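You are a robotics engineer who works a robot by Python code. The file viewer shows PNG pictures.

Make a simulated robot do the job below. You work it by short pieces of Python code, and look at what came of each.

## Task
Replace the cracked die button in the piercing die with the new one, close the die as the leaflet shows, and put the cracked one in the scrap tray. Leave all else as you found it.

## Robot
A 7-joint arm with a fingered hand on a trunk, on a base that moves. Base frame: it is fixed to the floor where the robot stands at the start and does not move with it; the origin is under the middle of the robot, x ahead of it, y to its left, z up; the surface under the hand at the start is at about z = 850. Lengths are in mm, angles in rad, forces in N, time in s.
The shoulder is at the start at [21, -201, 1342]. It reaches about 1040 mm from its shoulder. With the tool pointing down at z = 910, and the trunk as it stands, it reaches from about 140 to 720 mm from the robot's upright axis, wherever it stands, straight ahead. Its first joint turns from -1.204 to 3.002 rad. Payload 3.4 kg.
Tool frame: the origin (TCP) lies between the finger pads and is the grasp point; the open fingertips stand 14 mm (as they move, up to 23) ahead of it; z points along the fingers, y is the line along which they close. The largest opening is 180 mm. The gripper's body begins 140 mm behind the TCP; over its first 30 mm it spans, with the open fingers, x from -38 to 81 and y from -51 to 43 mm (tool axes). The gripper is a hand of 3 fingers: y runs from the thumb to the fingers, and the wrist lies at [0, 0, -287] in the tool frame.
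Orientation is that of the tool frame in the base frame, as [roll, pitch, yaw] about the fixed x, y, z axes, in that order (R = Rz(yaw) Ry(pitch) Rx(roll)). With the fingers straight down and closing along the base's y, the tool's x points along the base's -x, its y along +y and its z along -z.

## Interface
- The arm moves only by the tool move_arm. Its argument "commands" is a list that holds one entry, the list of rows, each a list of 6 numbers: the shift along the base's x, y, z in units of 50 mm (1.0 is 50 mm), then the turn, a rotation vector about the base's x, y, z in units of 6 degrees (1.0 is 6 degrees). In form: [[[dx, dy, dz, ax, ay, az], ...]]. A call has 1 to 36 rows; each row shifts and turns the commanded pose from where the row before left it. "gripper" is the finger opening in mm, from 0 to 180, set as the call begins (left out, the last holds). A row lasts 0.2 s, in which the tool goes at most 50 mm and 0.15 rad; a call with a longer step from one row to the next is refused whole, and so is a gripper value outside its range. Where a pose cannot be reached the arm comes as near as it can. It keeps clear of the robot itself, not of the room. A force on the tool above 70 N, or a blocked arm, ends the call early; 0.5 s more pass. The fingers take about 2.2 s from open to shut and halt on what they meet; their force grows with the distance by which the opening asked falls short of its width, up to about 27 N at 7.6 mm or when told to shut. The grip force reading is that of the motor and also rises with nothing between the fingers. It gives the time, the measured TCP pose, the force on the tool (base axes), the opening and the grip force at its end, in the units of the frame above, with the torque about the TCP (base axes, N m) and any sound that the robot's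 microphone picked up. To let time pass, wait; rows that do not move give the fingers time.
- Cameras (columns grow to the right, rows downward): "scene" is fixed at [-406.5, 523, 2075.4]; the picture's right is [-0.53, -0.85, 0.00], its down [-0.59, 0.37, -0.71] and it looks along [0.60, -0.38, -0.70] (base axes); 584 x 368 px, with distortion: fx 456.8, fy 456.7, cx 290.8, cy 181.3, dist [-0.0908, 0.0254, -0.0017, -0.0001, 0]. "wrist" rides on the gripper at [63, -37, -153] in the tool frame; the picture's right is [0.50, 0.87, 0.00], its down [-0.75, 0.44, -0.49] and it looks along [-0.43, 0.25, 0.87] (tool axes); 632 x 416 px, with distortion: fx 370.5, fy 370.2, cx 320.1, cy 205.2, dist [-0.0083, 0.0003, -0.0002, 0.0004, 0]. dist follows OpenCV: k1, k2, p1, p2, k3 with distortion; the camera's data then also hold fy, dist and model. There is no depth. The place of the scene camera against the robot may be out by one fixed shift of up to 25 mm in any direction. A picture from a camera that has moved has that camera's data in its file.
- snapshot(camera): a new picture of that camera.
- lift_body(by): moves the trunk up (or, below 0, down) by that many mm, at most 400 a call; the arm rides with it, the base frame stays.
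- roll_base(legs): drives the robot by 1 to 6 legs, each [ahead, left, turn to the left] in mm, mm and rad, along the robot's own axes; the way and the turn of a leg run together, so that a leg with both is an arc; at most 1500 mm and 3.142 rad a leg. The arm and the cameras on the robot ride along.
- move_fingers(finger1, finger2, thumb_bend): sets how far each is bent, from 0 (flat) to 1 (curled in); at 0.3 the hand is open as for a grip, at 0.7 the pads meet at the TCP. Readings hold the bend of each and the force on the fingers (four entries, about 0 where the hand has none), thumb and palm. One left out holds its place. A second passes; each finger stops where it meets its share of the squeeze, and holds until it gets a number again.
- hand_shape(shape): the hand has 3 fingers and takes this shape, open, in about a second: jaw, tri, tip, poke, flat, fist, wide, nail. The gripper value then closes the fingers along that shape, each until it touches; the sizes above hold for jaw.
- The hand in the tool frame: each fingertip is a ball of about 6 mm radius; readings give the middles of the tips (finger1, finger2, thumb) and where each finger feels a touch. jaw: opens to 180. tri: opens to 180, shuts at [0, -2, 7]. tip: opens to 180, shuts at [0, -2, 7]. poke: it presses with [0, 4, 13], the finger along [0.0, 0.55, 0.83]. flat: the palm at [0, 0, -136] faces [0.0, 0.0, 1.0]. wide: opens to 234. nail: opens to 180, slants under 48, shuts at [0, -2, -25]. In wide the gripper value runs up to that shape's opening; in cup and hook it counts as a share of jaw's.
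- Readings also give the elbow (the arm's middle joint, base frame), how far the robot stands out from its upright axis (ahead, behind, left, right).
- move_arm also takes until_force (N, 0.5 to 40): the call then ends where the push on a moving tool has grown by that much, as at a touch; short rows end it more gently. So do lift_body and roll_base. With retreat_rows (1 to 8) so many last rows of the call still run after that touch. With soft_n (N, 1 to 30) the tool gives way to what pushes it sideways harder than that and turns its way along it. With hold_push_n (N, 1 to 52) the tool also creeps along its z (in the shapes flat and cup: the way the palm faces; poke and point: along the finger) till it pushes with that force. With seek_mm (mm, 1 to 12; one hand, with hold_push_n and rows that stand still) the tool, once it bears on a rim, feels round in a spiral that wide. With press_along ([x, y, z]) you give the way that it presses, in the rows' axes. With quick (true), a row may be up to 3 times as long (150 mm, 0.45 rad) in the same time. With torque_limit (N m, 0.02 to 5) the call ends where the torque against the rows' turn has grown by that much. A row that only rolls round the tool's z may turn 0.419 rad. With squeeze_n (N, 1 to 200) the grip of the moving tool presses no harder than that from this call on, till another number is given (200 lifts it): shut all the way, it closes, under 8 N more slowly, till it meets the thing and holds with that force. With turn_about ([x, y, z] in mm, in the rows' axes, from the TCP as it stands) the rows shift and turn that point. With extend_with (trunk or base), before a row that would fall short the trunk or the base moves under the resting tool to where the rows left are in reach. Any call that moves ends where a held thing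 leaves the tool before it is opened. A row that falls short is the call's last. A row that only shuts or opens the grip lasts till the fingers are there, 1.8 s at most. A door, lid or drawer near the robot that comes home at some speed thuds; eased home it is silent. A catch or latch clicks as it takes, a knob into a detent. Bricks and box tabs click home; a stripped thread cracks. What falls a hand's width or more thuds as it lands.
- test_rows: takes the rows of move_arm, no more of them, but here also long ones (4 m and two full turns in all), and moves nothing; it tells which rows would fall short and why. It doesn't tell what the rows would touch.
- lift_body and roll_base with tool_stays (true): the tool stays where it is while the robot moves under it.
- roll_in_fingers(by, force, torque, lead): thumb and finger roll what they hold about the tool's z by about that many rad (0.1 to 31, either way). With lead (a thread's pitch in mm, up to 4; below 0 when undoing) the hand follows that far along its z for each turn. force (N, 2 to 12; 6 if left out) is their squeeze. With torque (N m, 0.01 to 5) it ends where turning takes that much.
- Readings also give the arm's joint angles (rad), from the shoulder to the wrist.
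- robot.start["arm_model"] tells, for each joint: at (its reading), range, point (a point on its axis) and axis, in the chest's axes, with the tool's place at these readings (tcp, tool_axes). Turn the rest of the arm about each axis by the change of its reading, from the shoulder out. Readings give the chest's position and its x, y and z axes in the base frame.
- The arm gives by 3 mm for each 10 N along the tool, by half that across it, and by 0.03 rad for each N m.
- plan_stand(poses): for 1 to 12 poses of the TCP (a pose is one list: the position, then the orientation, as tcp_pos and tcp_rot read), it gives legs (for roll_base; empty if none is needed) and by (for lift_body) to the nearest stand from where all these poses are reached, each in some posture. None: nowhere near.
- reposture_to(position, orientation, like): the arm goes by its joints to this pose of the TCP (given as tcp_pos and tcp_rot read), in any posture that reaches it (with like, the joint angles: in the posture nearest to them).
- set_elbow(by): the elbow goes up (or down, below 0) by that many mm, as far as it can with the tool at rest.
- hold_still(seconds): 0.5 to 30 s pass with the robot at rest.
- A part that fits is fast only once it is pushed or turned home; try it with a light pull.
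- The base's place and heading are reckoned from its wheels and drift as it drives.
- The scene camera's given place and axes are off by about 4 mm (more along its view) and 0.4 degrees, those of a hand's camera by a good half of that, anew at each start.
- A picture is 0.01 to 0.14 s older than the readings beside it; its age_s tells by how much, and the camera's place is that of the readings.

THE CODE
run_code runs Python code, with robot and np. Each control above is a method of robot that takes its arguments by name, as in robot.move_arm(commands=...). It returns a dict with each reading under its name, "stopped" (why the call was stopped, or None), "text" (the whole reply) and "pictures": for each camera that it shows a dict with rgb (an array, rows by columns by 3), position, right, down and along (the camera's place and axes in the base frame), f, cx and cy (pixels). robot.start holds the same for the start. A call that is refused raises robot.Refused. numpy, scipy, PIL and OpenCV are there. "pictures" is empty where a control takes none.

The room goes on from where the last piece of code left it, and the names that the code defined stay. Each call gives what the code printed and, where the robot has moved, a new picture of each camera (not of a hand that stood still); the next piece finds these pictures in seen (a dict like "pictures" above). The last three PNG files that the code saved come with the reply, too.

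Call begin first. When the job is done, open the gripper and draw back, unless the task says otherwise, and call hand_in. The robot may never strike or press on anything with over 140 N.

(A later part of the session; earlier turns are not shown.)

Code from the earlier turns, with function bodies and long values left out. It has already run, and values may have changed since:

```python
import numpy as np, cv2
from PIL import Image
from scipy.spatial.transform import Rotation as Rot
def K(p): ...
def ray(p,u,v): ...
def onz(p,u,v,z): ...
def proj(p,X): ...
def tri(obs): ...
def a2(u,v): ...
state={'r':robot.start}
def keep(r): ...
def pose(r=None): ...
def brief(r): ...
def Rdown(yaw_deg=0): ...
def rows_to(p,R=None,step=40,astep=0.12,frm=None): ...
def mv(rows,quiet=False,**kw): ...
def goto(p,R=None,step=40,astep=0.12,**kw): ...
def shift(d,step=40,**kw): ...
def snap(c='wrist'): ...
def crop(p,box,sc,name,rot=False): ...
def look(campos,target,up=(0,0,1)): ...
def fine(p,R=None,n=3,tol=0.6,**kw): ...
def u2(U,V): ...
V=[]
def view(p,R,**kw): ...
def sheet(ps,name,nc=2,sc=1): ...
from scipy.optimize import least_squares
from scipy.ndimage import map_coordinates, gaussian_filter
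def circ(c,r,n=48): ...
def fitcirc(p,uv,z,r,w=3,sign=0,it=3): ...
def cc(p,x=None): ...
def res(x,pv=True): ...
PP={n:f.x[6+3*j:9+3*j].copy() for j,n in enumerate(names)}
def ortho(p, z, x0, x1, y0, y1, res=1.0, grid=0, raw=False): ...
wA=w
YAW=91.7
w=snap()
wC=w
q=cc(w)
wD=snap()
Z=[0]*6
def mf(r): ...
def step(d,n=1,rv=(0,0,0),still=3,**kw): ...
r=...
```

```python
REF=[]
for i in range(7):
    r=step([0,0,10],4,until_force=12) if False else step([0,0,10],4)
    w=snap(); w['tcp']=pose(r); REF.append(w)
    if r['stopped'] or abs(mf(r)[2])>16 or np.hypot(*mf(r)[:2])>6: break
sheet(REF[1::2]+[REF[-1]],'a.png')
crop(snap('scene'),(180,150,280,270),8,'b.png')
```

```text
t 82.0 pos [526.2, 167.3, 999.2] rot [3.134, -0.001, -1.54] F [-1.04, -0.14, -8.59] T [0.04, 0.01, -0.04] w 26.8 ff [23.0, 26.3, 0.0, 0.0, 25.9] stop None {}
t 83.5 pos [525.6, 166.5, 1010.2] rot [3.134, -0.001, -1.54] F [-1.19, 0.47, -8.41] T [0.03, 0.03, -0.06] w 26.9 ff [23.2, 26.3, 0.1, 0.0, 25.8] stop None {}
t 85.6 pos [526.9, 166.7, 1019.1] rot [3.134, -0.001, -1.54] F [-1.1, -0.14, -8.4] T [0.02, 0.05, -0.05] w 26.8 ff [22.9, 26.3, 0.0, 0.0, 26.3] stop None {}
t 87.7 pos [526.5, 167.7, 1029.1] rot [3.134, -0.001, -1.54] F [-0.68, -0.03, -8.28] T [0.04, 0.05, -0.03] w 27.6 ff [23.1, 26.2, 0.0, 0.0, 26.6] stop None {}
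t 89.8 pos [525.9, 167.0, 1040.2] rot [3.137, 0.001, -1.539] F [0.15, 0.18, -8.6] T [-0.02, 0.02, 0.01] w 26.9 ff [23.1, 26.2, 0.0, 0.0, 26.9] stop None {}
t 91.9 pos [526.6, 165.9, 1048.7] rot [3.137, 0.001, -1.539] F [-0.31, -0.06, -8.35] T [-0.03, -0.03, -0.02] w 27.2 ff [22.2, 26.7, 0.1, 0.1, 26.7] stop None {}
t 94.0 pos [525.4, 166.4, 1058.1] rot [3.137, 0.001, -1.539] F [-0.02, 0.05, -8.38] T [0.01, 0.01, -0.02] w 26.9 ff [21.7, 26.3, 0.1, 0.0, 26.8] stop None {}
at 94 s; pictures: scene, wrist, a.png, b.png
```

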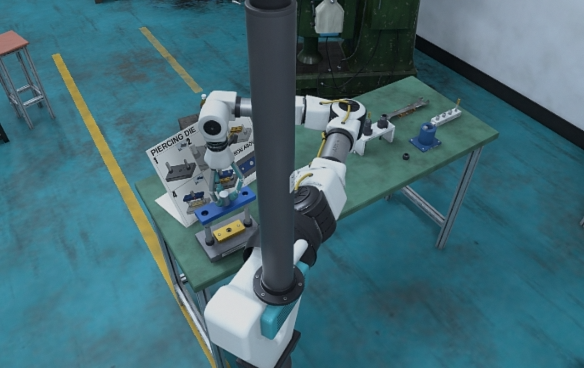

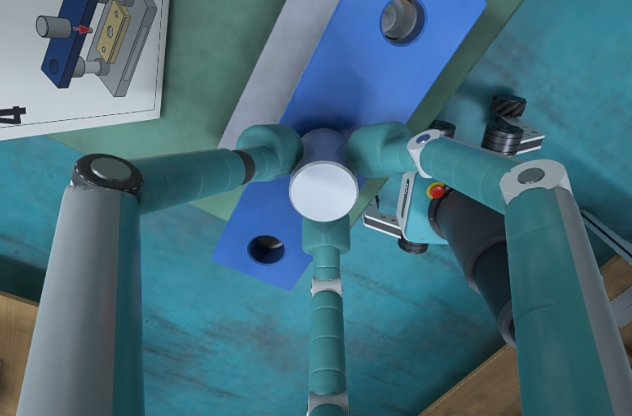

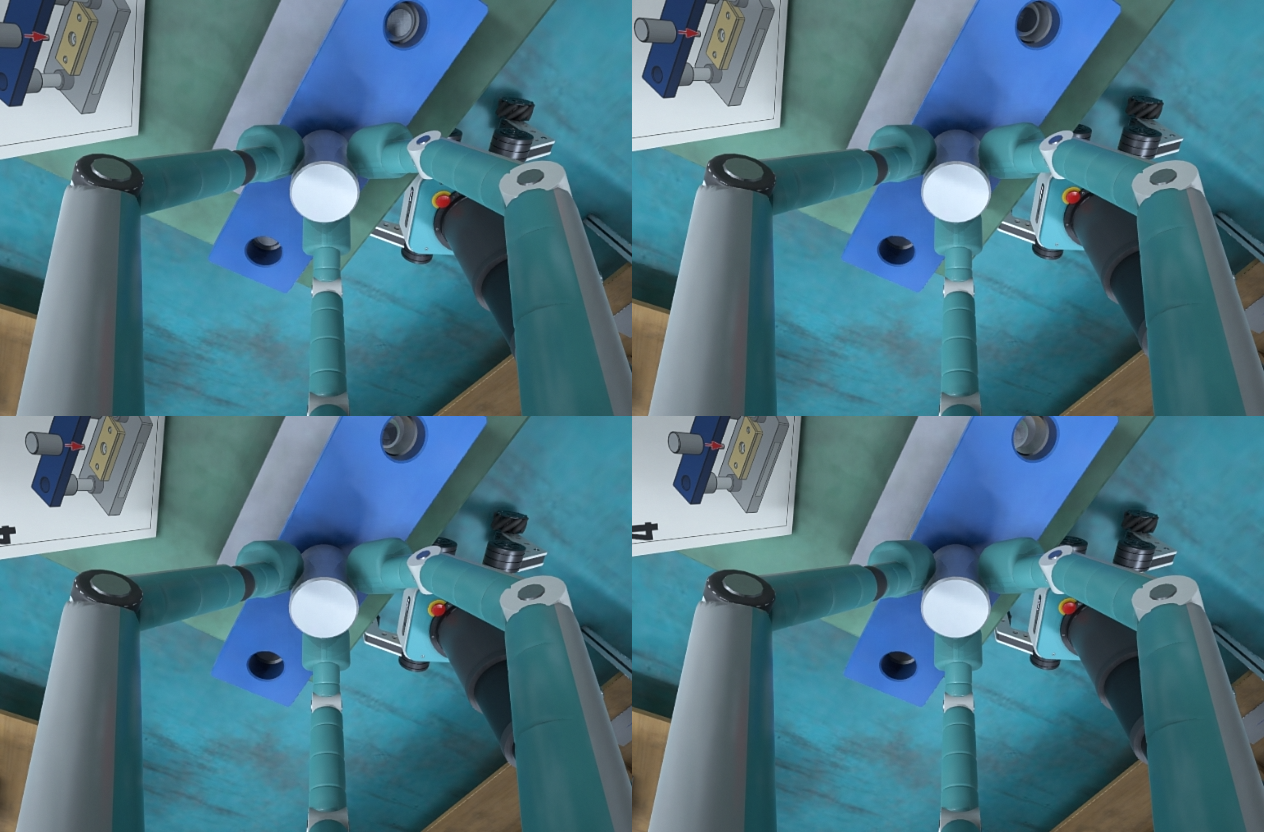

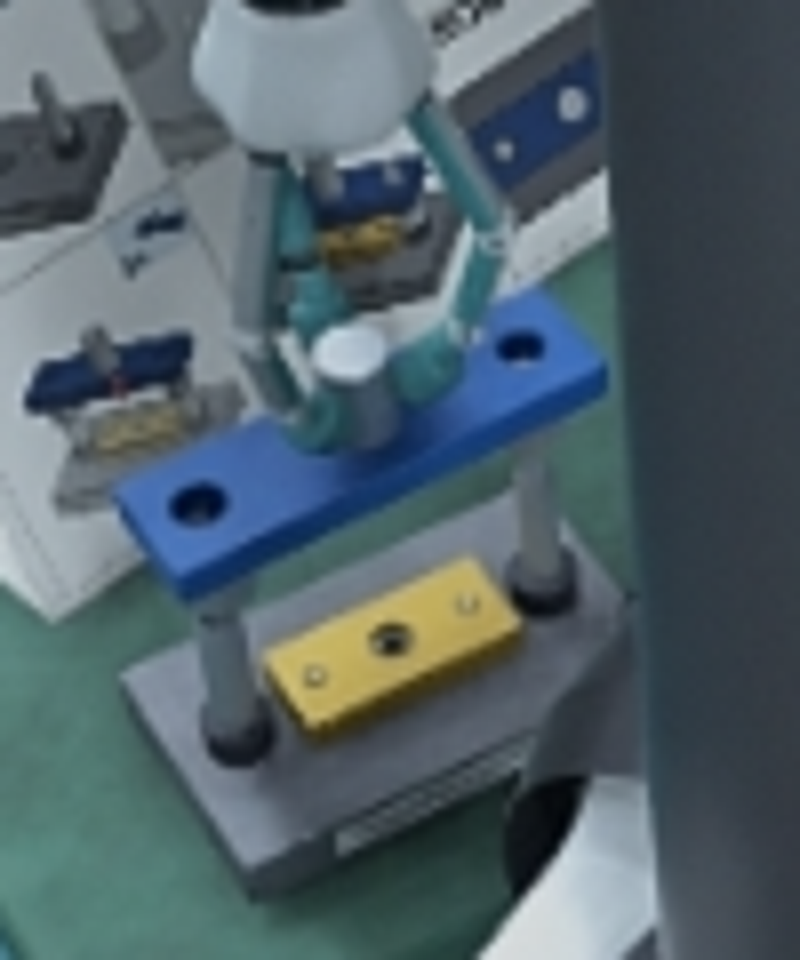

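```python
r=step([0,0,35],3,still=0)
r=step([70,-215,0],12,still=0)
r=step([59,3,-110],8,still=3)
wE=snap()
crop(snap('scene'),(220,130,360,250),8,'b.png')
```

```text
t 95.3 pos [526.3, 166.2, 1095.3] rot [3.137, 0.001, -1.539] F [0.0, 0.5, -8.1] T [-0.02, -0.01, 0.02] w 27.2 ff [21.4, 26.5, 0.0, 0.1, 26.6] stop None {}
t 99.3 pos [594.0, -48.8, 1094.5] rot [3.14, -0.004, -1.538] F [0.3, -0.3, -8.5] T [0.02, 0.02, 0.0] w 27.2 ff [20.9, 26.4, 0.0, 0.0, 26.7] stop None {}
t 102.2 pos [654.4, -45.1, 984.8] rot [3.14, -0.004, -1.538] F [0.18, 0.15, -8.97] T [0.04, -0.02, -0.01] w 27.3 ff [20.8, 26.7, 0.1, 0.0, 26.7] stop None {}
at 102 s; pictures: scene, wrist, b.png
```

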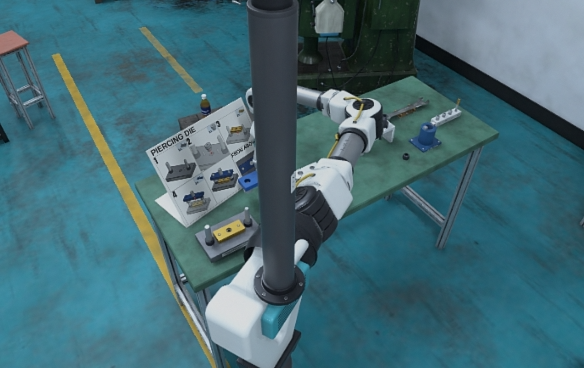

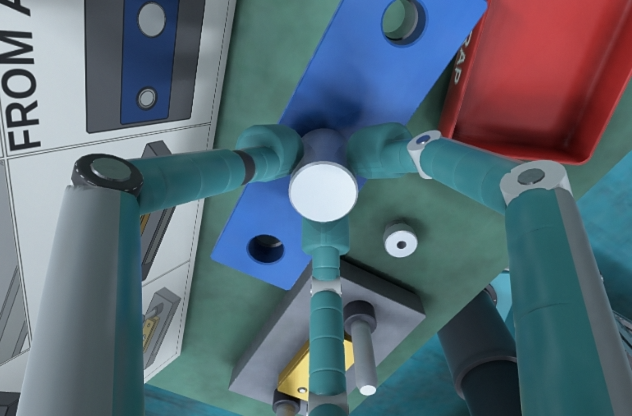

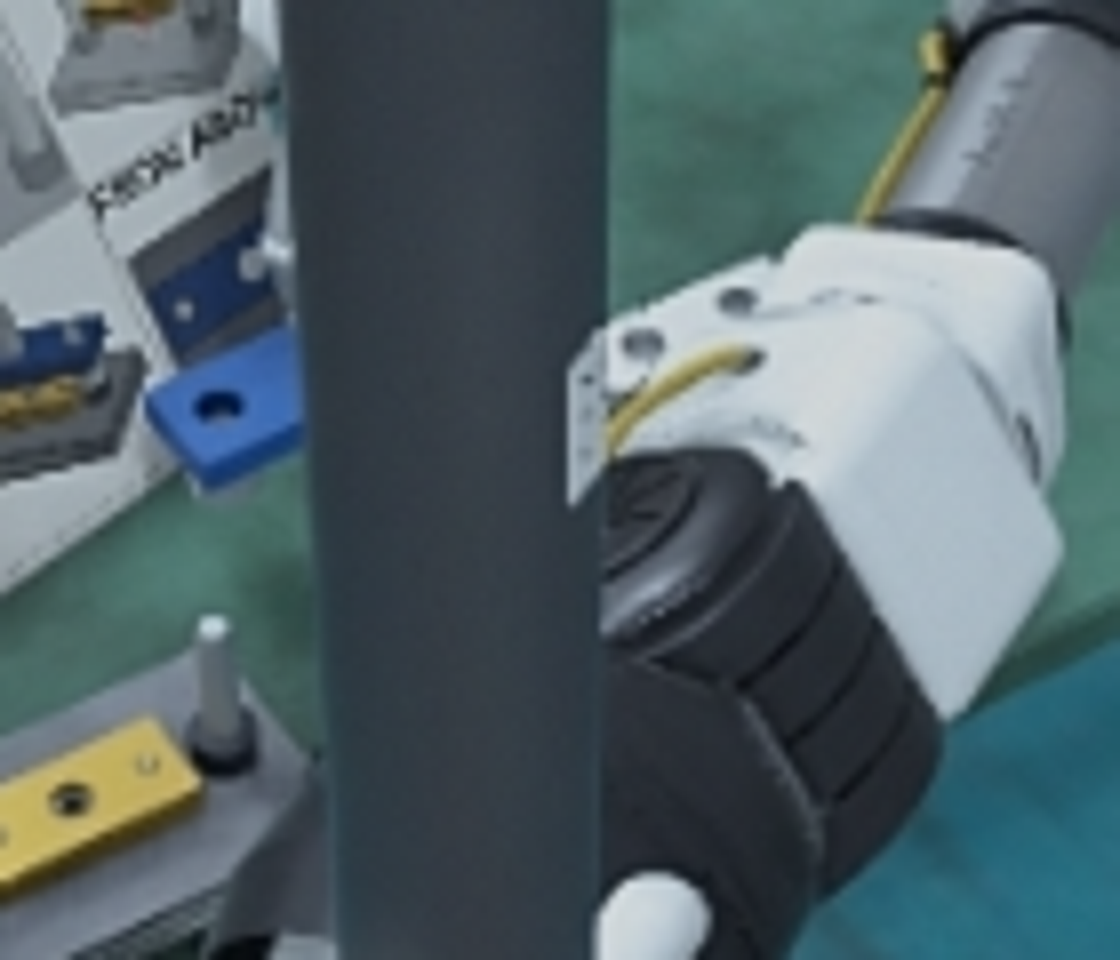

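```python
r=step([0,5,-30],4,still=0,until_force=4)
r=step([0,0,-50],25,still=0,until_force=4)
r=step([0,0,0],1)
print(r['text'])
```

```text
t 104.1 pos [655.1, -39.3, 953.9] rot [3.14, -0.004, -1.538] F [-0.1, -0.9, -8.3] T [0.01, -0.01, 0.01] w 27.2 ff [20.7, 26.7, 0.0, 0.0, 26.6] stop None {}
t 107.4 pos [653.6, -41.3, 934.7] rot [3.141, -0.004, -1.538] F [1.3, -2.3, 0.6] T [-0.01, -0.02, -0.02] w 27.5 ff [22.3, 26.8, 0.0, 0.0, 29.2] stop stopped in row 14: the force on the tool changed by as much as was asked; the commanded pose now lies on the row's line, as far along as the tool got {}
t 108.9 pos [653.6, -41.2, 934.5] rot [3.141, -0.004, -1.54] F [1.58, -1.82, 0.07] T [0.03, 0.04, -0.09] w 27.0 ff [22.6, 26.5, 0.1, 0.0, 28.7] stop None {}
time: 108.9
tcp_pos: [653.6, -41.2, 934.5]
tcp_rot: [3.141, -0.004, -1.54]
force: [0.8, -1.7, 0.3]
mean force: [1.58, -1.82, 0.07]
torque: [0.03, 0.04, -0.09]
gripper_width: 27.0
grip_force: 27.4
shape: jaw
bend: [0.66, 0.65, 0.63]
finger forces: [22.6, 26.5, 0.1, 0.0, 28.7, 0.0]
fingertips: [[14.1, 7.8, 6.1], [-15.6, 8.3, 7.5], [-0.6, -19.3, 5.4]]
touch: [[11.0, 6.9, 6.0], [-14.4, 7.4, 7.3], [-1.0, -15.7, 6.2]]
joint angles: [0.918, 1.545, -1.199, 1.354, -1.534, 1.286, 0.279]
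elbow: [334.4, -167.0, 1325.7]
joints allow a turn about the tool's z of: [2.618, -3.142]
trunk travel left (down, up): [-448.0, 95.0]
robot x, y, heading: [0.1, 313.8, 0.505]
stands out: [472.0, 275.0, 253.0, 738.0]
chest position: [4.1, 307.4, 1341.7]
chest axes: [[0.8749, 0.4842, -0.0065], [-0.4842, 0.8749, 0.0076], [0.0094, -0.0035, 0.9999]]
at 109 s; pictures: scene, wrist
```

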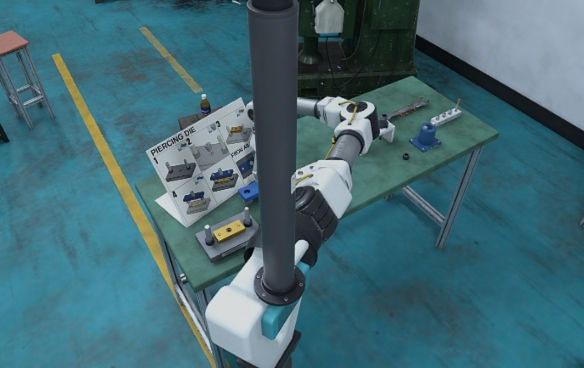

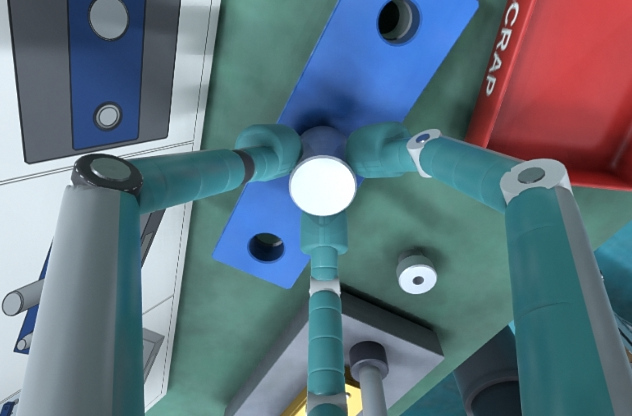

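```python
wF=snap(); rF=r
r=step([0,0,0],1,gripper=34); print(r['fingertips'])
wG=snap()
sheet([wF,wG],'a.png')
def overlay(p,curves,box,sc,name=None,raw=False):
    q=p if raw else cc(p)
    im=np.array(Image.fromarray(p['rgb'][box[1]:box[3],box[0]:box[2]]).resize(((box[2]-box[0])*sc,(box[3]-box[1])*sc),Image.BICUBIC))
    for c in curves:
        uv=(proj(q,c)-np.array(box[:2])+0.5)*sc-0.5
        for a in uv: cv2.circle(im,(int(round(a[0])),int(round(a[1]))),1,(255,0,0),-1)
    if name: Image.fromarray(im).save(name)
    return im
overlay(wE,[circ([528,96,z],15) for z in (881,899)]+[circ([528,96,964.2],6),circ([538.8,15.8,879.5],14)],(320,210,440,410),6,'b.png');
```

```text
t 112.0 pos [653.2, -41.7, 934.9] rot [3.141, -0.004, -1.538] F [0.32, -0.04, -1.15] T [0.0, 0.02, 0.01] w 34.7 ff [0.0, 0.4, 0.0, 0.0, 0.1] stop None {}
[[16.8, 9.0, 7.1], [-19.2, 10.7, 7.2], [0.5, -22.6, 6.2]]
at 112 s; pictures: scene, wrist, a.png, b.png
```

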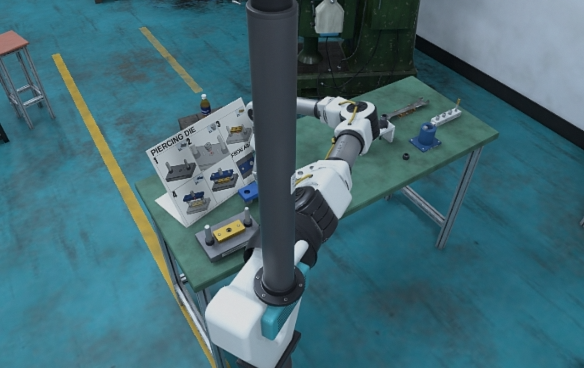

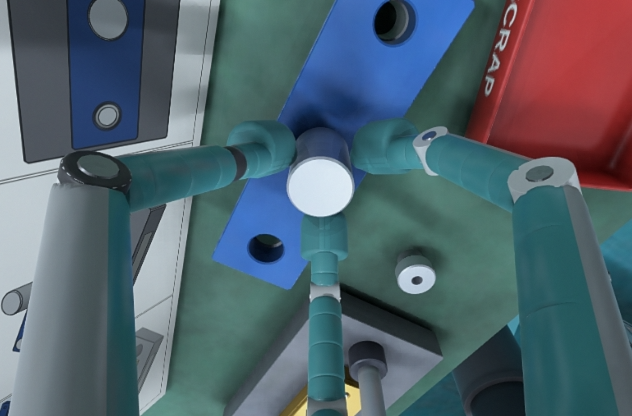

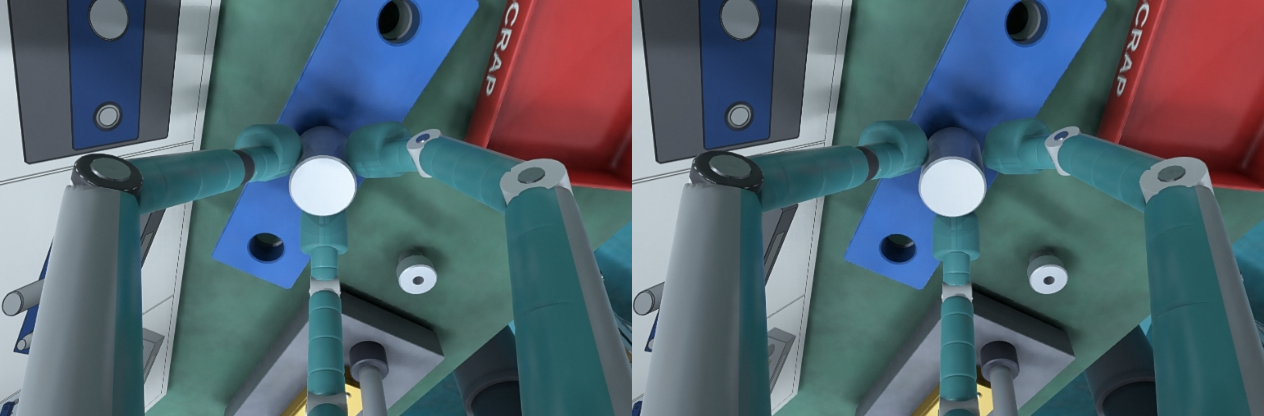

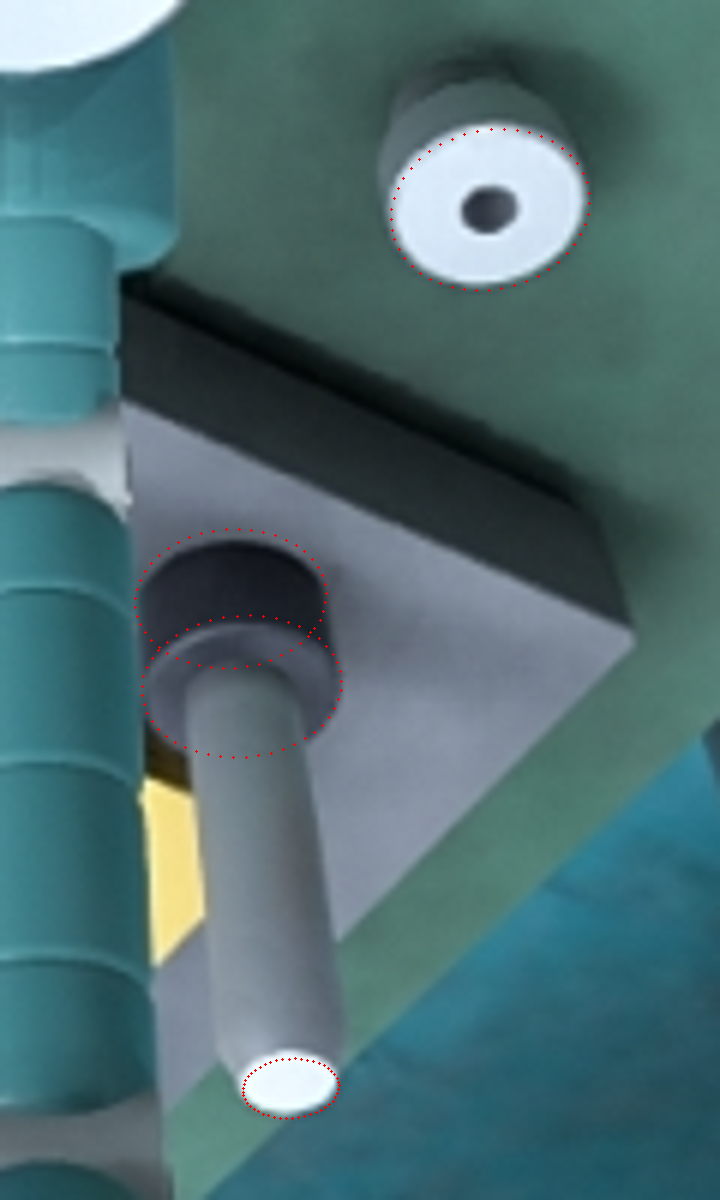

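```python
q=cc(wE)
def zoomuv(U,V,box,sc): return (box[0]+(U+.5)/sc-.5,box[1]+(V+.5)/sc-.5)
bx=(320,210)
A=onz(q,*zoomuv(635,638,bx,6),882); print('top corner',A)
o,d=ray(q,*zoomuv(596,517,bx,6)); t=np.linalg.lstsq(d[:2,None],(A-o)[:2],rcond=None)[0][0]; print('bottom',o+d*t)
# bench corner and leaflet corner
print('benchcorner',tri([(cc(V[0]),329,273),(cc(V[1]),783-632,199),(cc(V[4]),509,189),(cc(wA),408,322)]))
print('leafcorner',tri([(cc(V[0]),155,126),(cc(V[3]),507,48),(cc(V[4]),279,232),(cc(V[5]),1056-632,209),(cc(V[6]),508,217),(cc(wA),248,288)]))
print('basecorner',tri([(cc(V[0]),213,162),(cc(V[1]),824-632,21),(cc(V[3]),453,14),(cc(V[4]),327,215)]))
for nm,w in (('D',wD),('E',wE),('F',wF),('G',wG)):
    q=cc(w); dz=w['position'][2]-wD['position'][2]
    print(nm,dz)
crop(wG,(340,0,480,70),8,'a.png'); crop(wG,(200,200,340,300),8,'b.png')
```

```text
top corner [469.2   68.18 882.  ]
bottom [469.1   68.05 854.71]
benchcorner (array([409.88, 351.07, 849.66]), [1.43, 0.67, 1.67, 1.15])
leafcorner (array([642.98, 275.1 , 860.51]), [2.47, 1.14, 2.47, 2.33, 1.6, 0.42])
basecorner (array([581.33, 269.42, 880.4 ]), [1.32, 1.29, 1.22, 0.3])
D 0.0
E 6.400000000000091
F -43.5
G -43.0
at 112 s; pictures: a.png, b.png
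```

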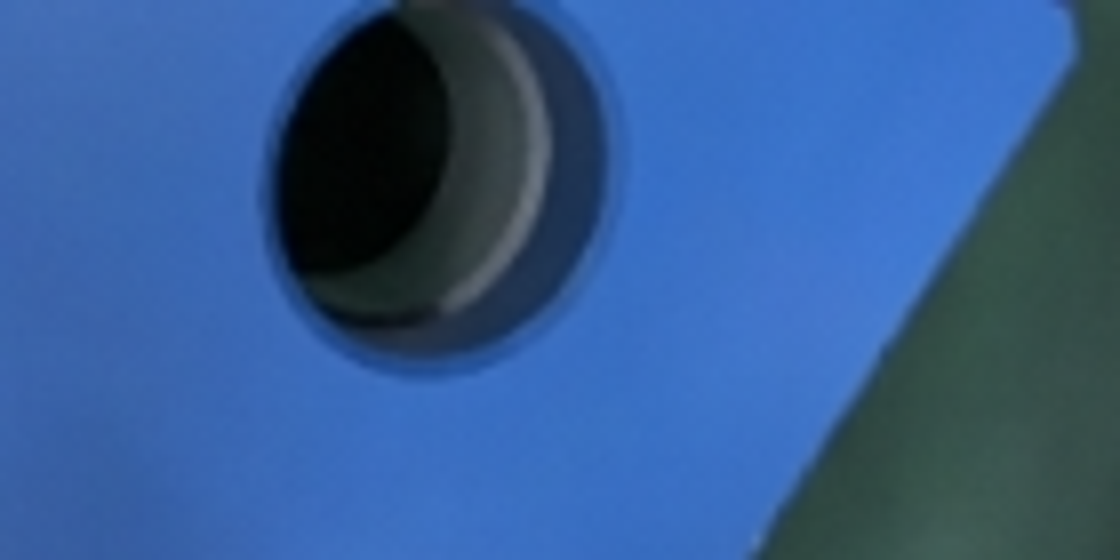

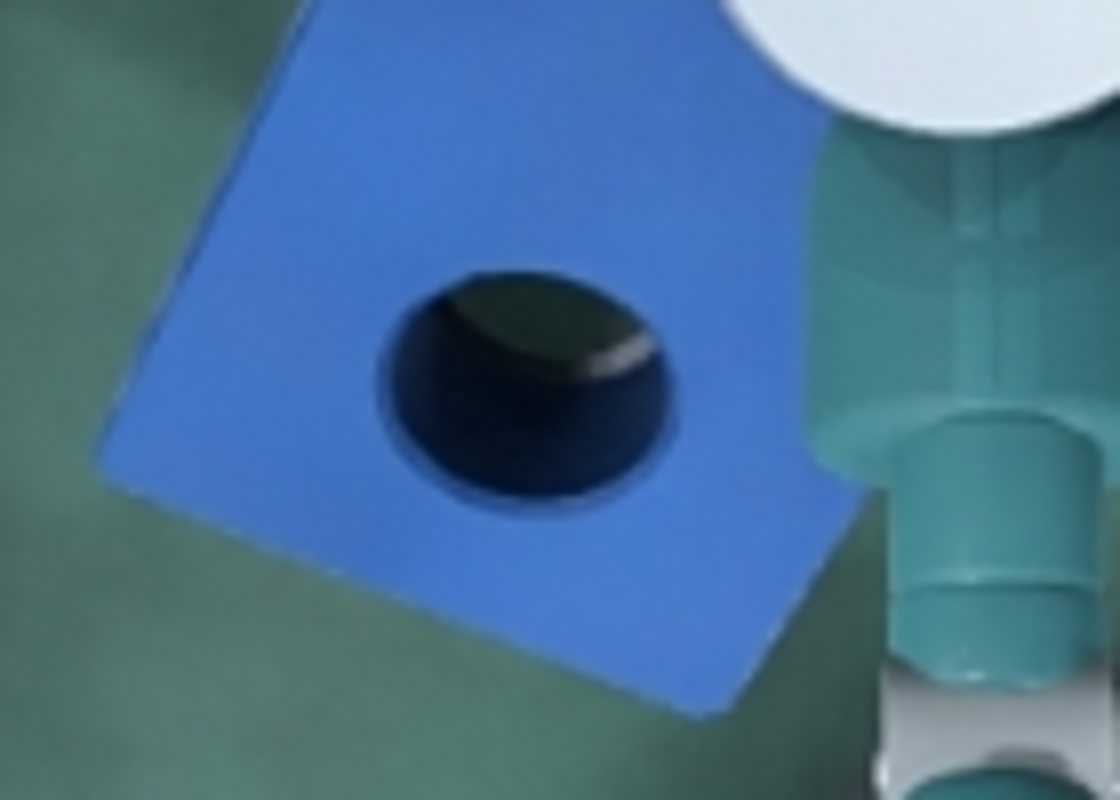

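```python
def edgepts(p,X,Nrm_uv=None,w=3,sign=0,ch=None):
    pass
def imgf(p):
    if '_g' not in p: p['_g']=gaussian_filter(p['rgb'].astype(float),(0.6,0.6,0))
    return p['_g']
def edge_search(p,uv,nn,w,wt=None,thr=3):
    g=imgf(p); ts=np.arange(-w,w+.01,0.1)
    xy=uv[:,None,:]+ts[None,:,None]*nn[:,None,:]
    ok=(xy[...,0].min(1)>1)&(xy[...,1].min(1)>1)&(xy[...,0].max(1)<630)&(xy[...,1].max(1)<414)
    pr=np.stack([map_coordinates(g[...,c],[xy[...,1],xy[...,0]],order=3,prefilter=False,mode='nearest') for c in range(3)],-1)
    d=np.gradient(pr,axis=1)*10
    m=np.linalg.norm(d,axis=2) if wt is None else d@np.array(wt,float)
    j=m.argmax(1); ok&=(j>0)&(j<len(ts)-1)&(m.max(1)>thr)
    return uv+ts[j][:,None]*nn,ok
def seg(a,b,n=20,m=0.06):
    t=np.linspace(m,1-m,n)[:,None]; a=np.array(a,float);b=np.array(b,float)
    return a+(b-a)*t,np.tile((b-a)/np.linalg.norm(b-a),(n,1))
def cir(c,r,n=36):
    t=np.linspace(0,2*np.pi,n,endpoint=False)
    return np.array(c)+r*np.stack([np.cos(t),np.sin(t),0*t],1),np.stack([-np.sin(t),np.cos(t),0*t],1)
def modelfit(views,model,x0,free,ws=(5,3,2,1.5),masks=None,prior=None):
    # model(x,i)-> points, tangents
    x=np.array(x0,float); free=list(free)
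    for w in ws:
        data=[]
        for i,p in enumerate(views):
            P,T=model(x,i); uv=proj(p,P); t=proj(p,P+T*0.1)-uv; t/=np.linalg.norm(t,axis=1)[:,None]; nn=np.stack([t[:,1],-t[:,0]],1)
            e,ok=edge_search(p,uv,nn,w)
            if masks and masks[i] is not None:
                ui=np.clip(np.round(uv).astype(int),0,[631,415]); ok&=~masks[i][ui[:,1],ui[:,0]]
            data.append((e,nn,ok))
        def rs(y):
            xx=x.copy(); xx[free]=y; out=[]
            for i,p in enumerate(views):
                e,nn,ok=data[i]; out.append(((proj(p,model(xx,i)[0])-e)*nn).sum(1)[ok])
            if prior: out.append(prior(xx))
            return np.concatenate(out)
        f=least_squares(rs,x[free],loss='cauchy',f_scale=0.4); x[free]=f.x
    return x,float(np.median(np.abs(f.fun))),len(f.fun)
def fingermask(p):
    im=p['rgb'].astype(float); r_,g_,b_=im[...,0],im[...,1],im[...,2]
    m=((g_>r_*1.35)&(np.abs(b_-g_*1.08)<0.14*g_)&(g_>45)).astype(np.uint8)
    m=cv2.morphologyEx(m,cv2.MORPH_OPEN,np.ones((5,5),np.uint8))
    return cv2.dilate(m,np.ones((9,9),np.uint8))>0
def xf(P,T,pose6):
    R=Rot.from_euler('xyz',pose6[3:6],degrees=True); return R.apply(P)+pose6[:3],R.apply(T)
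# shoe model: origin on plate top under the shank. x: pose(6), half width, half length, shank h, shank r, hole r1, r2, hole y
def shoe(x,i=0):
    hw,hl,sh,sr,r1,r2,hy=x[6:13]
    parts=[seg([hw,-hl,0],[hw,hl,0],30),seg([-hw,-hl,0],[-hw,hl,0],30),seg([-hw,hl,0],[hw,hl,0],14),seg([-hw,-hl,0],[hw,-hl,0],14),cir([0,0,sh],sr),cir([0,hy,0],r1),cir([0,-hy,0],r2)]
    return xf(np.vstack([a for a,b in parts]),np.vstack([b for a,b in parts]),x[:6])
xs=np.array([525.8,167.6,950,0,0,1.7,27,96,41,14.3,11.5,9.7,71.7])
vs=[cc(v) for v in V[:6]]
xs,e,n=modelfit(vs,shoe,xs,[0,1,2,5,6,7,8,9,10,11,12]); print(xs,e,n)
a=overlay(V[5],[shoe(xs)[0]],(150,40,490,200),3)
for nm,w in (('C',wC),('D',wD),('R0',REF[0]),('R3',REF[3]),('R6',REF[6]),('E',wE),('F',wF),('G',wG)):
    q=cc(w); x=xs.copy(); x[:3]+=w['position']-wC['position']
    if nm in('R0','R3','R6','E'): x[2]-=0
    x,e,n=modelfit([q],shoe,x,range(6),ws=(8,6,4,3,2,1.5),masks=[fingermask(w)]); print(nm,x[:6],round(e,2),n)
b=overlay(wG,[shoe(x)[0]],(170,0,510,310),3)
Image.fromarray(np.vstack([a,b])).save('a.png')
```

```text
[525.63 167.8  949.91   0.     0.     1.75  27.87  95.2   40.9   14.72  11.83   9.74  71.41] 0.4279116976679659 849
C [526.14 167.72 949.52   0.28  -0.15   1.7 ] 0.24 109
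D [526.36 167.2  950.42   0.13  -0.3    1.86] 0.3 107
R0 [525.36 168.28 971.79   0.14  -0.29   1.59] 0.34 93
R3 [ 526.67  168.09 1001.5    -0.3     0.59    2.  ] 0.21 95
R6 [ 526.67  166.46 1028.9    -1.57   -0.46    3.1 ] 0.32 89
E [655.3  -43.97 956.    -1.56   0.19   3.23] 0.24 89
F [655.05 -42.06 902.19  -0.14   0.27   3.67] 0.21 93
G [655.02 -41.43 902.23  -0.16   0.36   4.34] 0.15 96
at 112 s; pictures: a.png
```

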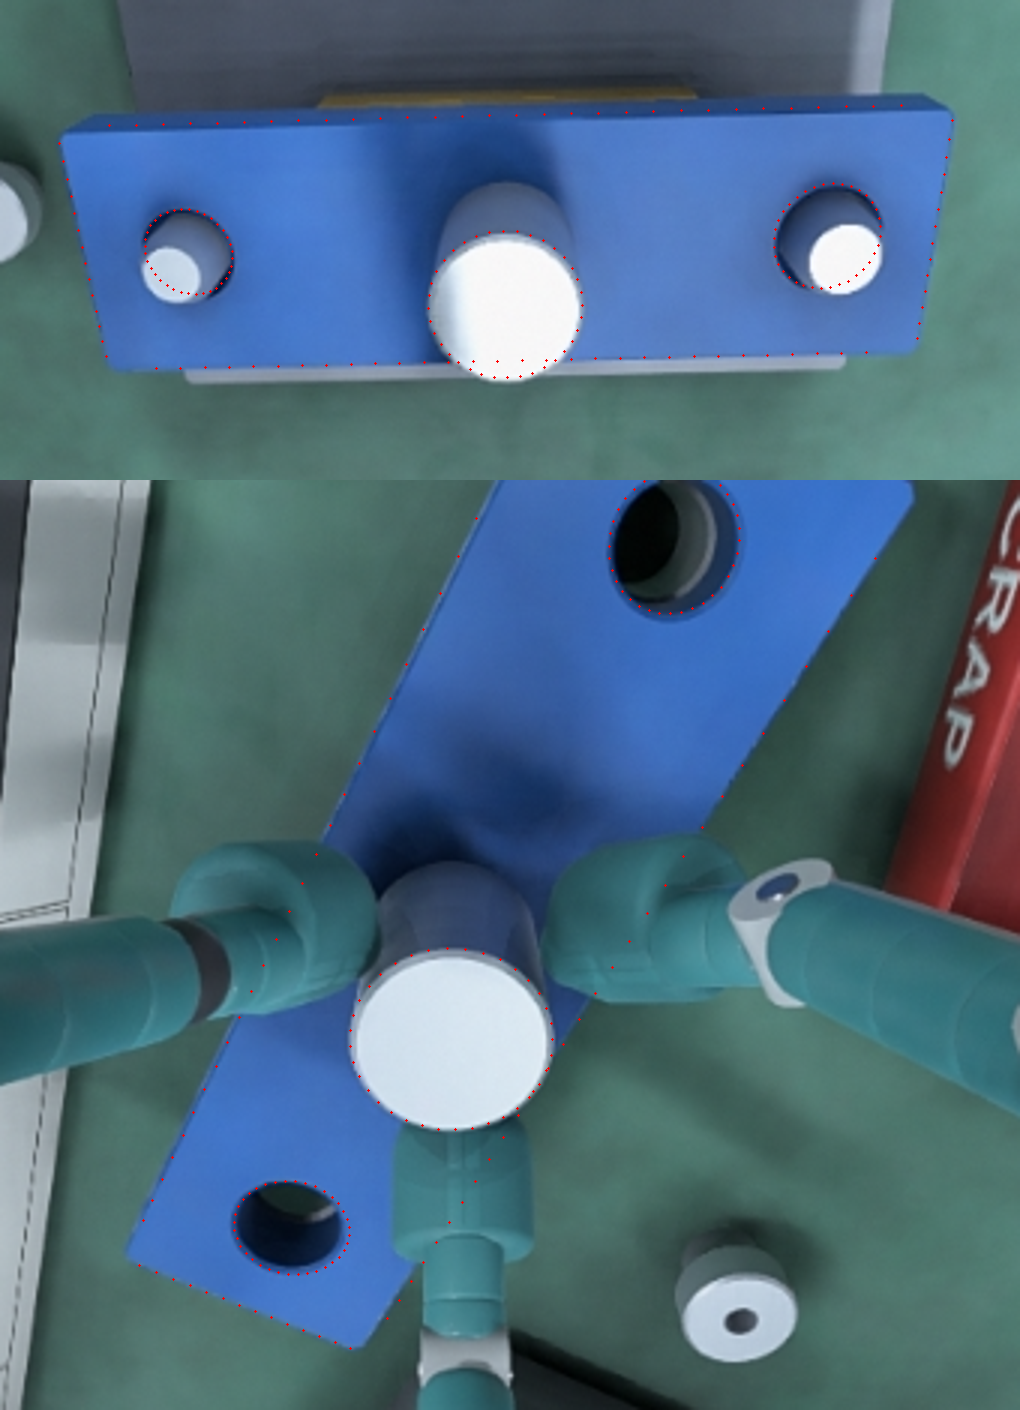

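```python
xshoe_park=x.copy()
r=step([0,0,0],1,gripper=70)
r=step([0,0,90],5,still=0)
r=goto([526,168,1030],Rdown(YAW),gripper=110)
r=step([0,0,0],1)
wH=snap(); crop(wH,(130,0,530,300),3,'a.png')
```

```text
t 113.4 pos [653.6, -41.9, 935.2] rot [3.141, -0.004, -1.538] F [-0.03, 0.2, -0.15] T [0.02, -0.02, -0.01] w 70.3 ff [0.0, 0.0, 0.0, 0.0, 0.0] stop None {}
t 115.0 pos [653.1, -40.5, 1021.9] rot [3.141, -0.004, -1.538] F [0.3, -0.2, -0.2] T [0.02, 0.0, 0.01] w 70.3 ff [0.1, 0.1, 0.0, 0.0, 0.1] stop None {}
t 117.0 pos [527.9, 170.0, 1033.1] rot [-3.138, 0.004, -1.54] F [0.4, -1.1, 0.5] T [0.0, 0.0, 0.01] w 108.7 gf 0.0 stop None
t 117.9 pos [527.6, 170.5, 1032.7] rot [-3.14, 0.005, -1.539] F [-0.15, -0.14, -0.39] T [-0.02, 0.02, 0.03] w 108.7 ff [0.1, 0.1, 0.0, 0.0, 0.1] stop None {}
at 118 s; pictures: scene, wrist, a.png
```

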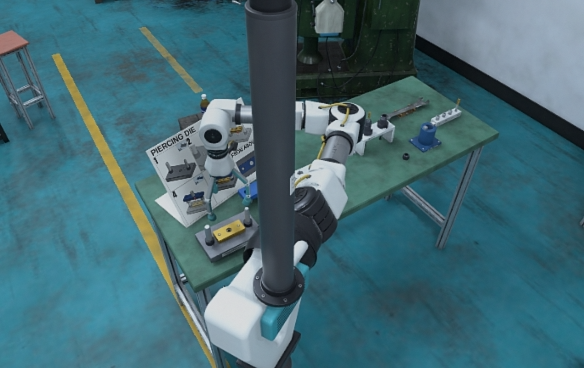

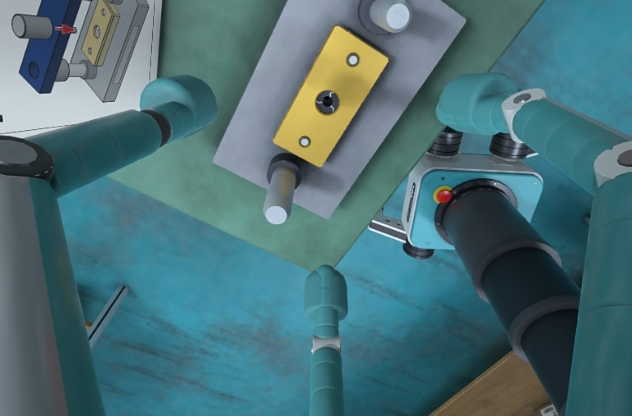

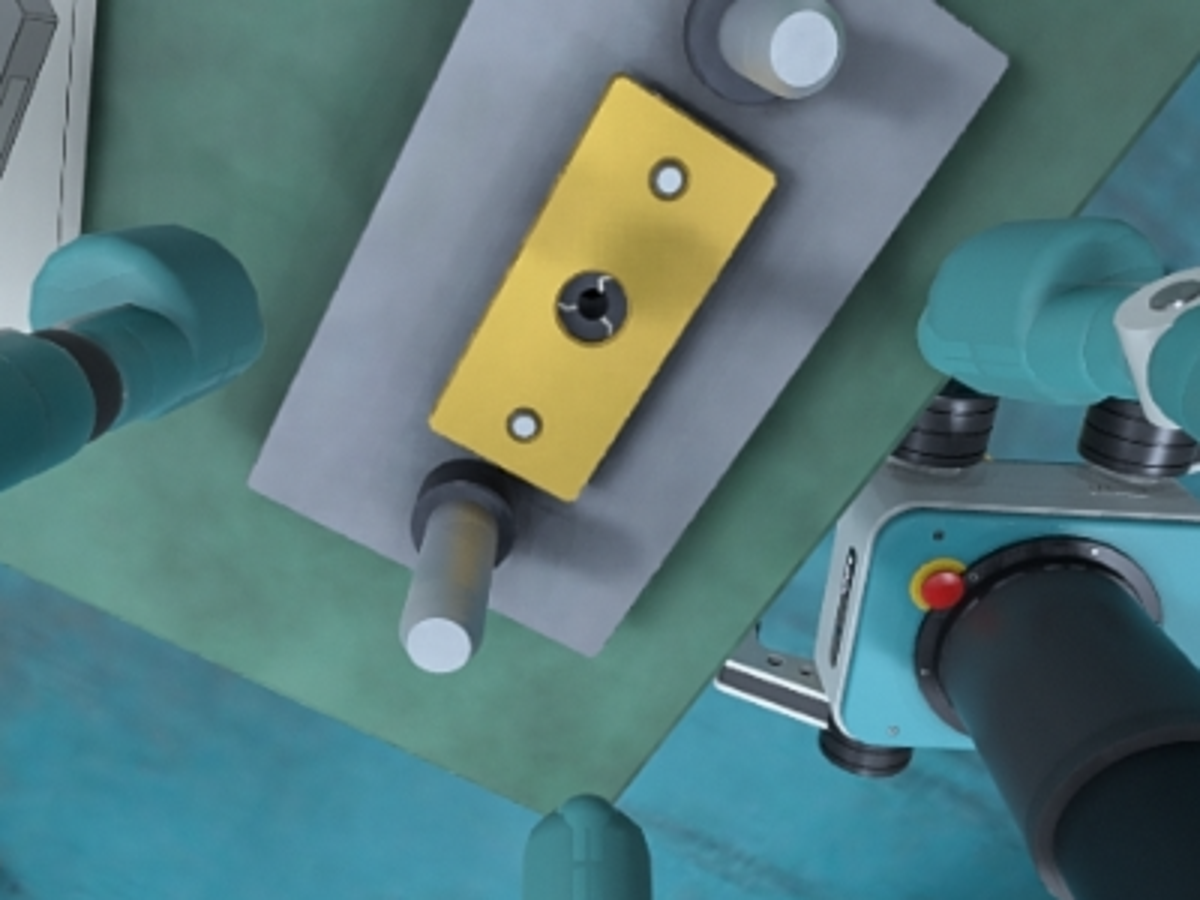

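```python
S=[wH]
S.append(view([526,168,1000],Rdown(YAW)))
S.append(view([570,168,1000],Rdown(150)))
S.append(view([480,150,1000],Rdown(20)))
sheet(S,'a.png')
```

```text
t 119.3 pos [524.8, 166.2, 1001.0] rot [3.136, -0.002, -1.549] F [-0.1, -0.5, -0.3] T [-0.03, 0.02, -0.03] w 108.7 gf 0.0 stop None
    [0.949, 1.436, -1.026, 1.958, -1.676, 1.534, 0.986] [5.0, 309.8, 1340.9] [0.1, 313.8, 0.505]
t 122.1 pos [569.8, 167.3, 997.4] rot [-3.133, 0.0, -0.517] F [-0.8, -0.7, -0.5] T [0.02, -0.01, -0.02] w 108.7 gf 0.0 stop None
    [1.03, 1.381, -1.087, 1.817, -1.684, 1.536, -0.134] [5.3, 309.9, 1340.7] [0.1, 313.8, 0.505]
t 127.0 pos [480.2, 150.9, 998.9] rot [3.137, 0.001, -2.792] F [0.5, 0.1, 0.4] T [-0.02, 0.03, -0.02] w 108.7 gf 0.1 stop None
    [0.902, 1.55, -1.037, 2.1, -1.655, 1.456, 2.278] [4.8, 309.7, 1340.7] [0.0, 313.8, 0.505]
at 127 s; pictures: scene, wrist, a.png
```

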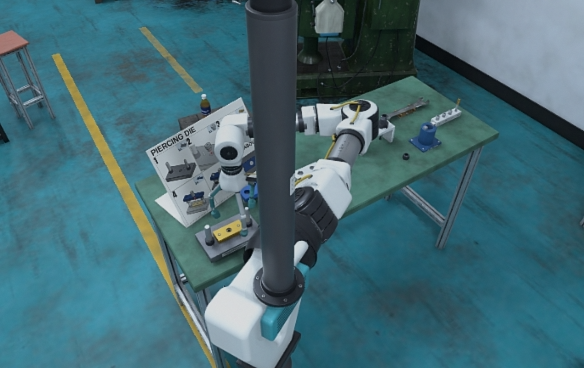

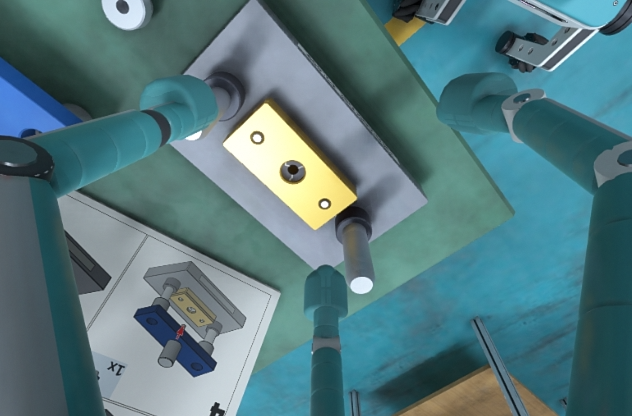

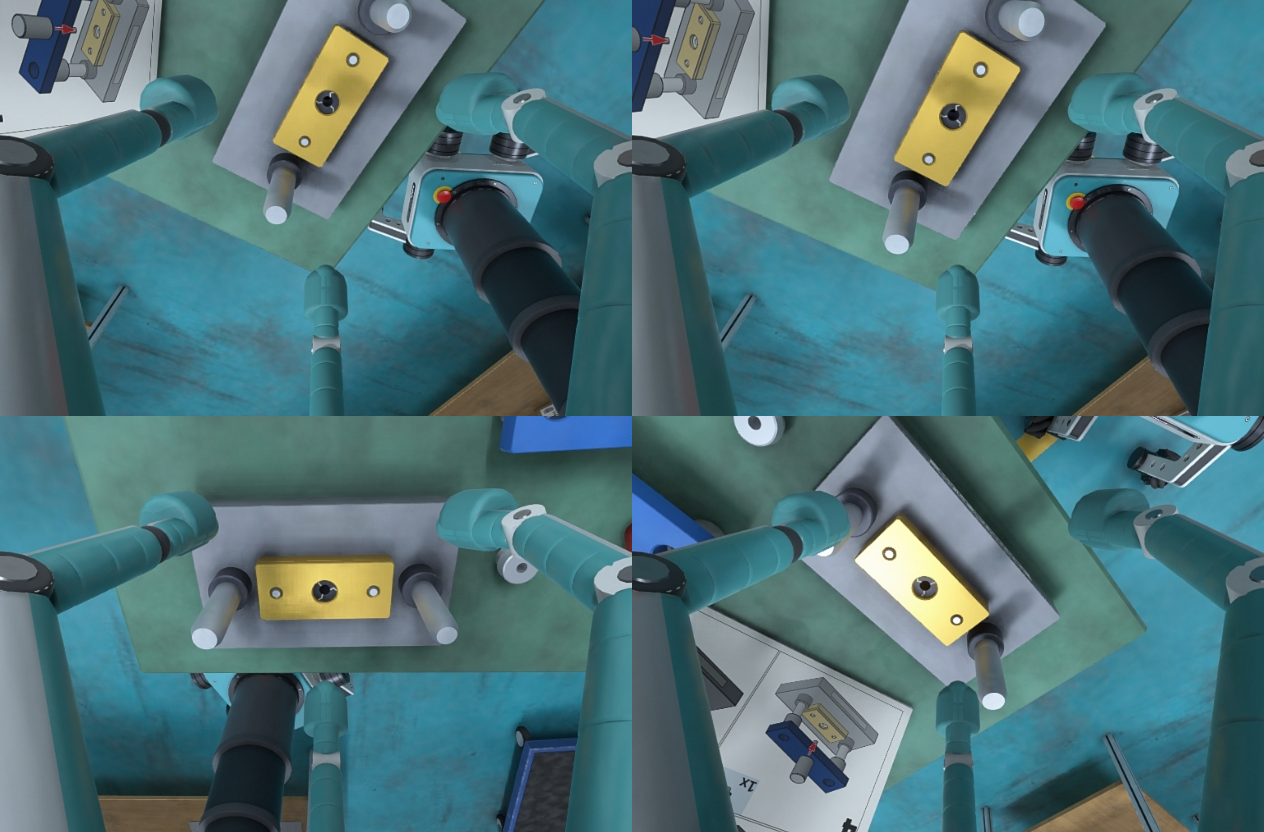

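```python
print(tri([(cc(S[0]),327,102),(cc(S[1]),953-632,117),(cc(S[2]),324,592-416),(cc(S[3]),293,172)]))
print(tri([(cc(S[0]),304.5,141.5),(cc(S[1]),929-632,159),(cc(S[2]),276,593-416),(cc(S[3]),325,204)]))
print(tri([(cc(S[0]),353,60),(cc(S[1]),980-632,70),(cc(S[2]),373,592-416),(cc(S[3]),257,137)]))
def strip(x,i=0):
    hw,hl,rc,rd,y1,y2=x[6:12]
    parts=[seg([hw,-hl,0],[hw,hl,0],24),seg([-hw,-hl,0],[-hw,hl,0],24),seg([-hw,hl,0],[hw,hl,0],12),seg([-hw,-hl,0],[hw,-hl,0],12),cir([0,0,0],rc,24),cir([0,y1,0],rd,16),cir([0,y2,0],rd,16)]
    return xf(np.vstack([a for a,b in parts]),np.vstack([b for a,b in parts]),x[:6])
xp=np.array([525.7,167.7,902,0,0,1.75,22,48,9,5,36,-36.])
xp,e,n=modelfit([cc(v) for v in S],strip,xp,[0,1,2,5,6,7,8,9,10,11],ws=(4,3,2,1.5)); print(xp,e,n)
for v in S:
    print(modelfit([cc(v)],strip,xp,[0,1,5],ws=(2,1.5))[0][:6])
a=overlay(S[2],[strip(xp)[0]],(190,110,470,240),4); b=overlay(S[3],[strip(xp)[0]],(150,80,430,240),4)
Image.fromarray(np.vstack([a,b])).save('a.png')
```

```text
(array([525.52, 168.06, 899.07]), [2.04, 0.66, 0.49, 1.16])
(array([524.35, 203.94, 899.87]), [1.6, 0.35, 0.24, 1.24])
(array([526.46, 131.94, 900.12]), [1.46, 1.05, 0.49, 0.66])
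[525.65 168.39 899.57   0.     0.     1.66  22.69  49.59   9.44   2.85  36.38 -35.79] 0.3056204395741431 458
[526.31 166.4  899.57   0.     0.     1.69]
[525.79 168.42 899.57   0.     0.     1.62]
[525.34 167.89 899.57   0.     0.     1.76]
[525.42 168.58 899.57   0.     0.     1.7 ]
at 127 s; pictures: a.png
```

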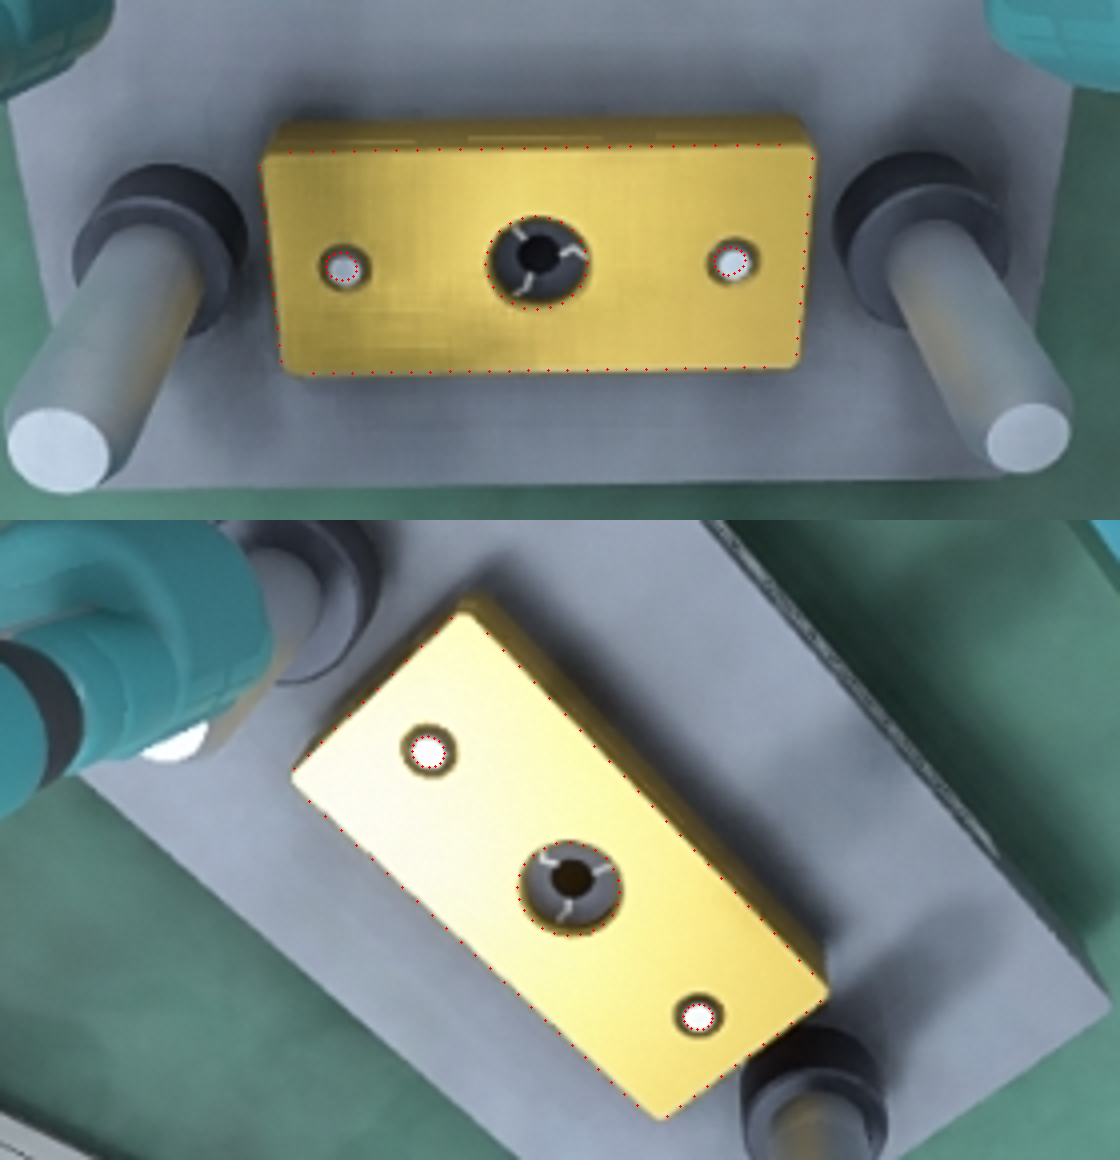

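```python
r=goto([516,167.8,990],Rdown(YAW),gripper=92)
r=fine([516,167.8,925],Rdown(YAW),n=2,tol=1.2,step=15)
w=snap(); x,e,n=modelfit([cc(w)],strip,xp,[0,1,5],masks=[fingermask(w)]); print(x[:6],e,n, 'rel',x[:3]-pose()[0])
print(state['r']['fingertips'])
crop(w,(130,0,530,300),3,'a.png')
```

```text
t 129.8 pos [516.8, 167.6, 990.8] rot [-3.141, -0.004, -1.544] F [-0.3, -0.5, 0.7] T [0.01, -0.03, 0.01] w 91.7 gf 0.1 stop None
t 131.8 pos [515.8, 167.0, 924.5] rot [-3.139, 0.002, -1.533] F [0.5, -0.1, -0.4] T [0.0, 0.01, 0.0] w 91.7 gf 0.0 stop None
[525.44 167.32 899.57   0.     0.     1.72] 0.29001318093331097 118 rel [  9.64   0.32 -24.93]
[[45.3, 26.1, 7.7], [-44.9, 25.1, 7.2], [-0.4, -51.9, 7.0]]
at 132 s; pictures: scene, wrist, a.png
```

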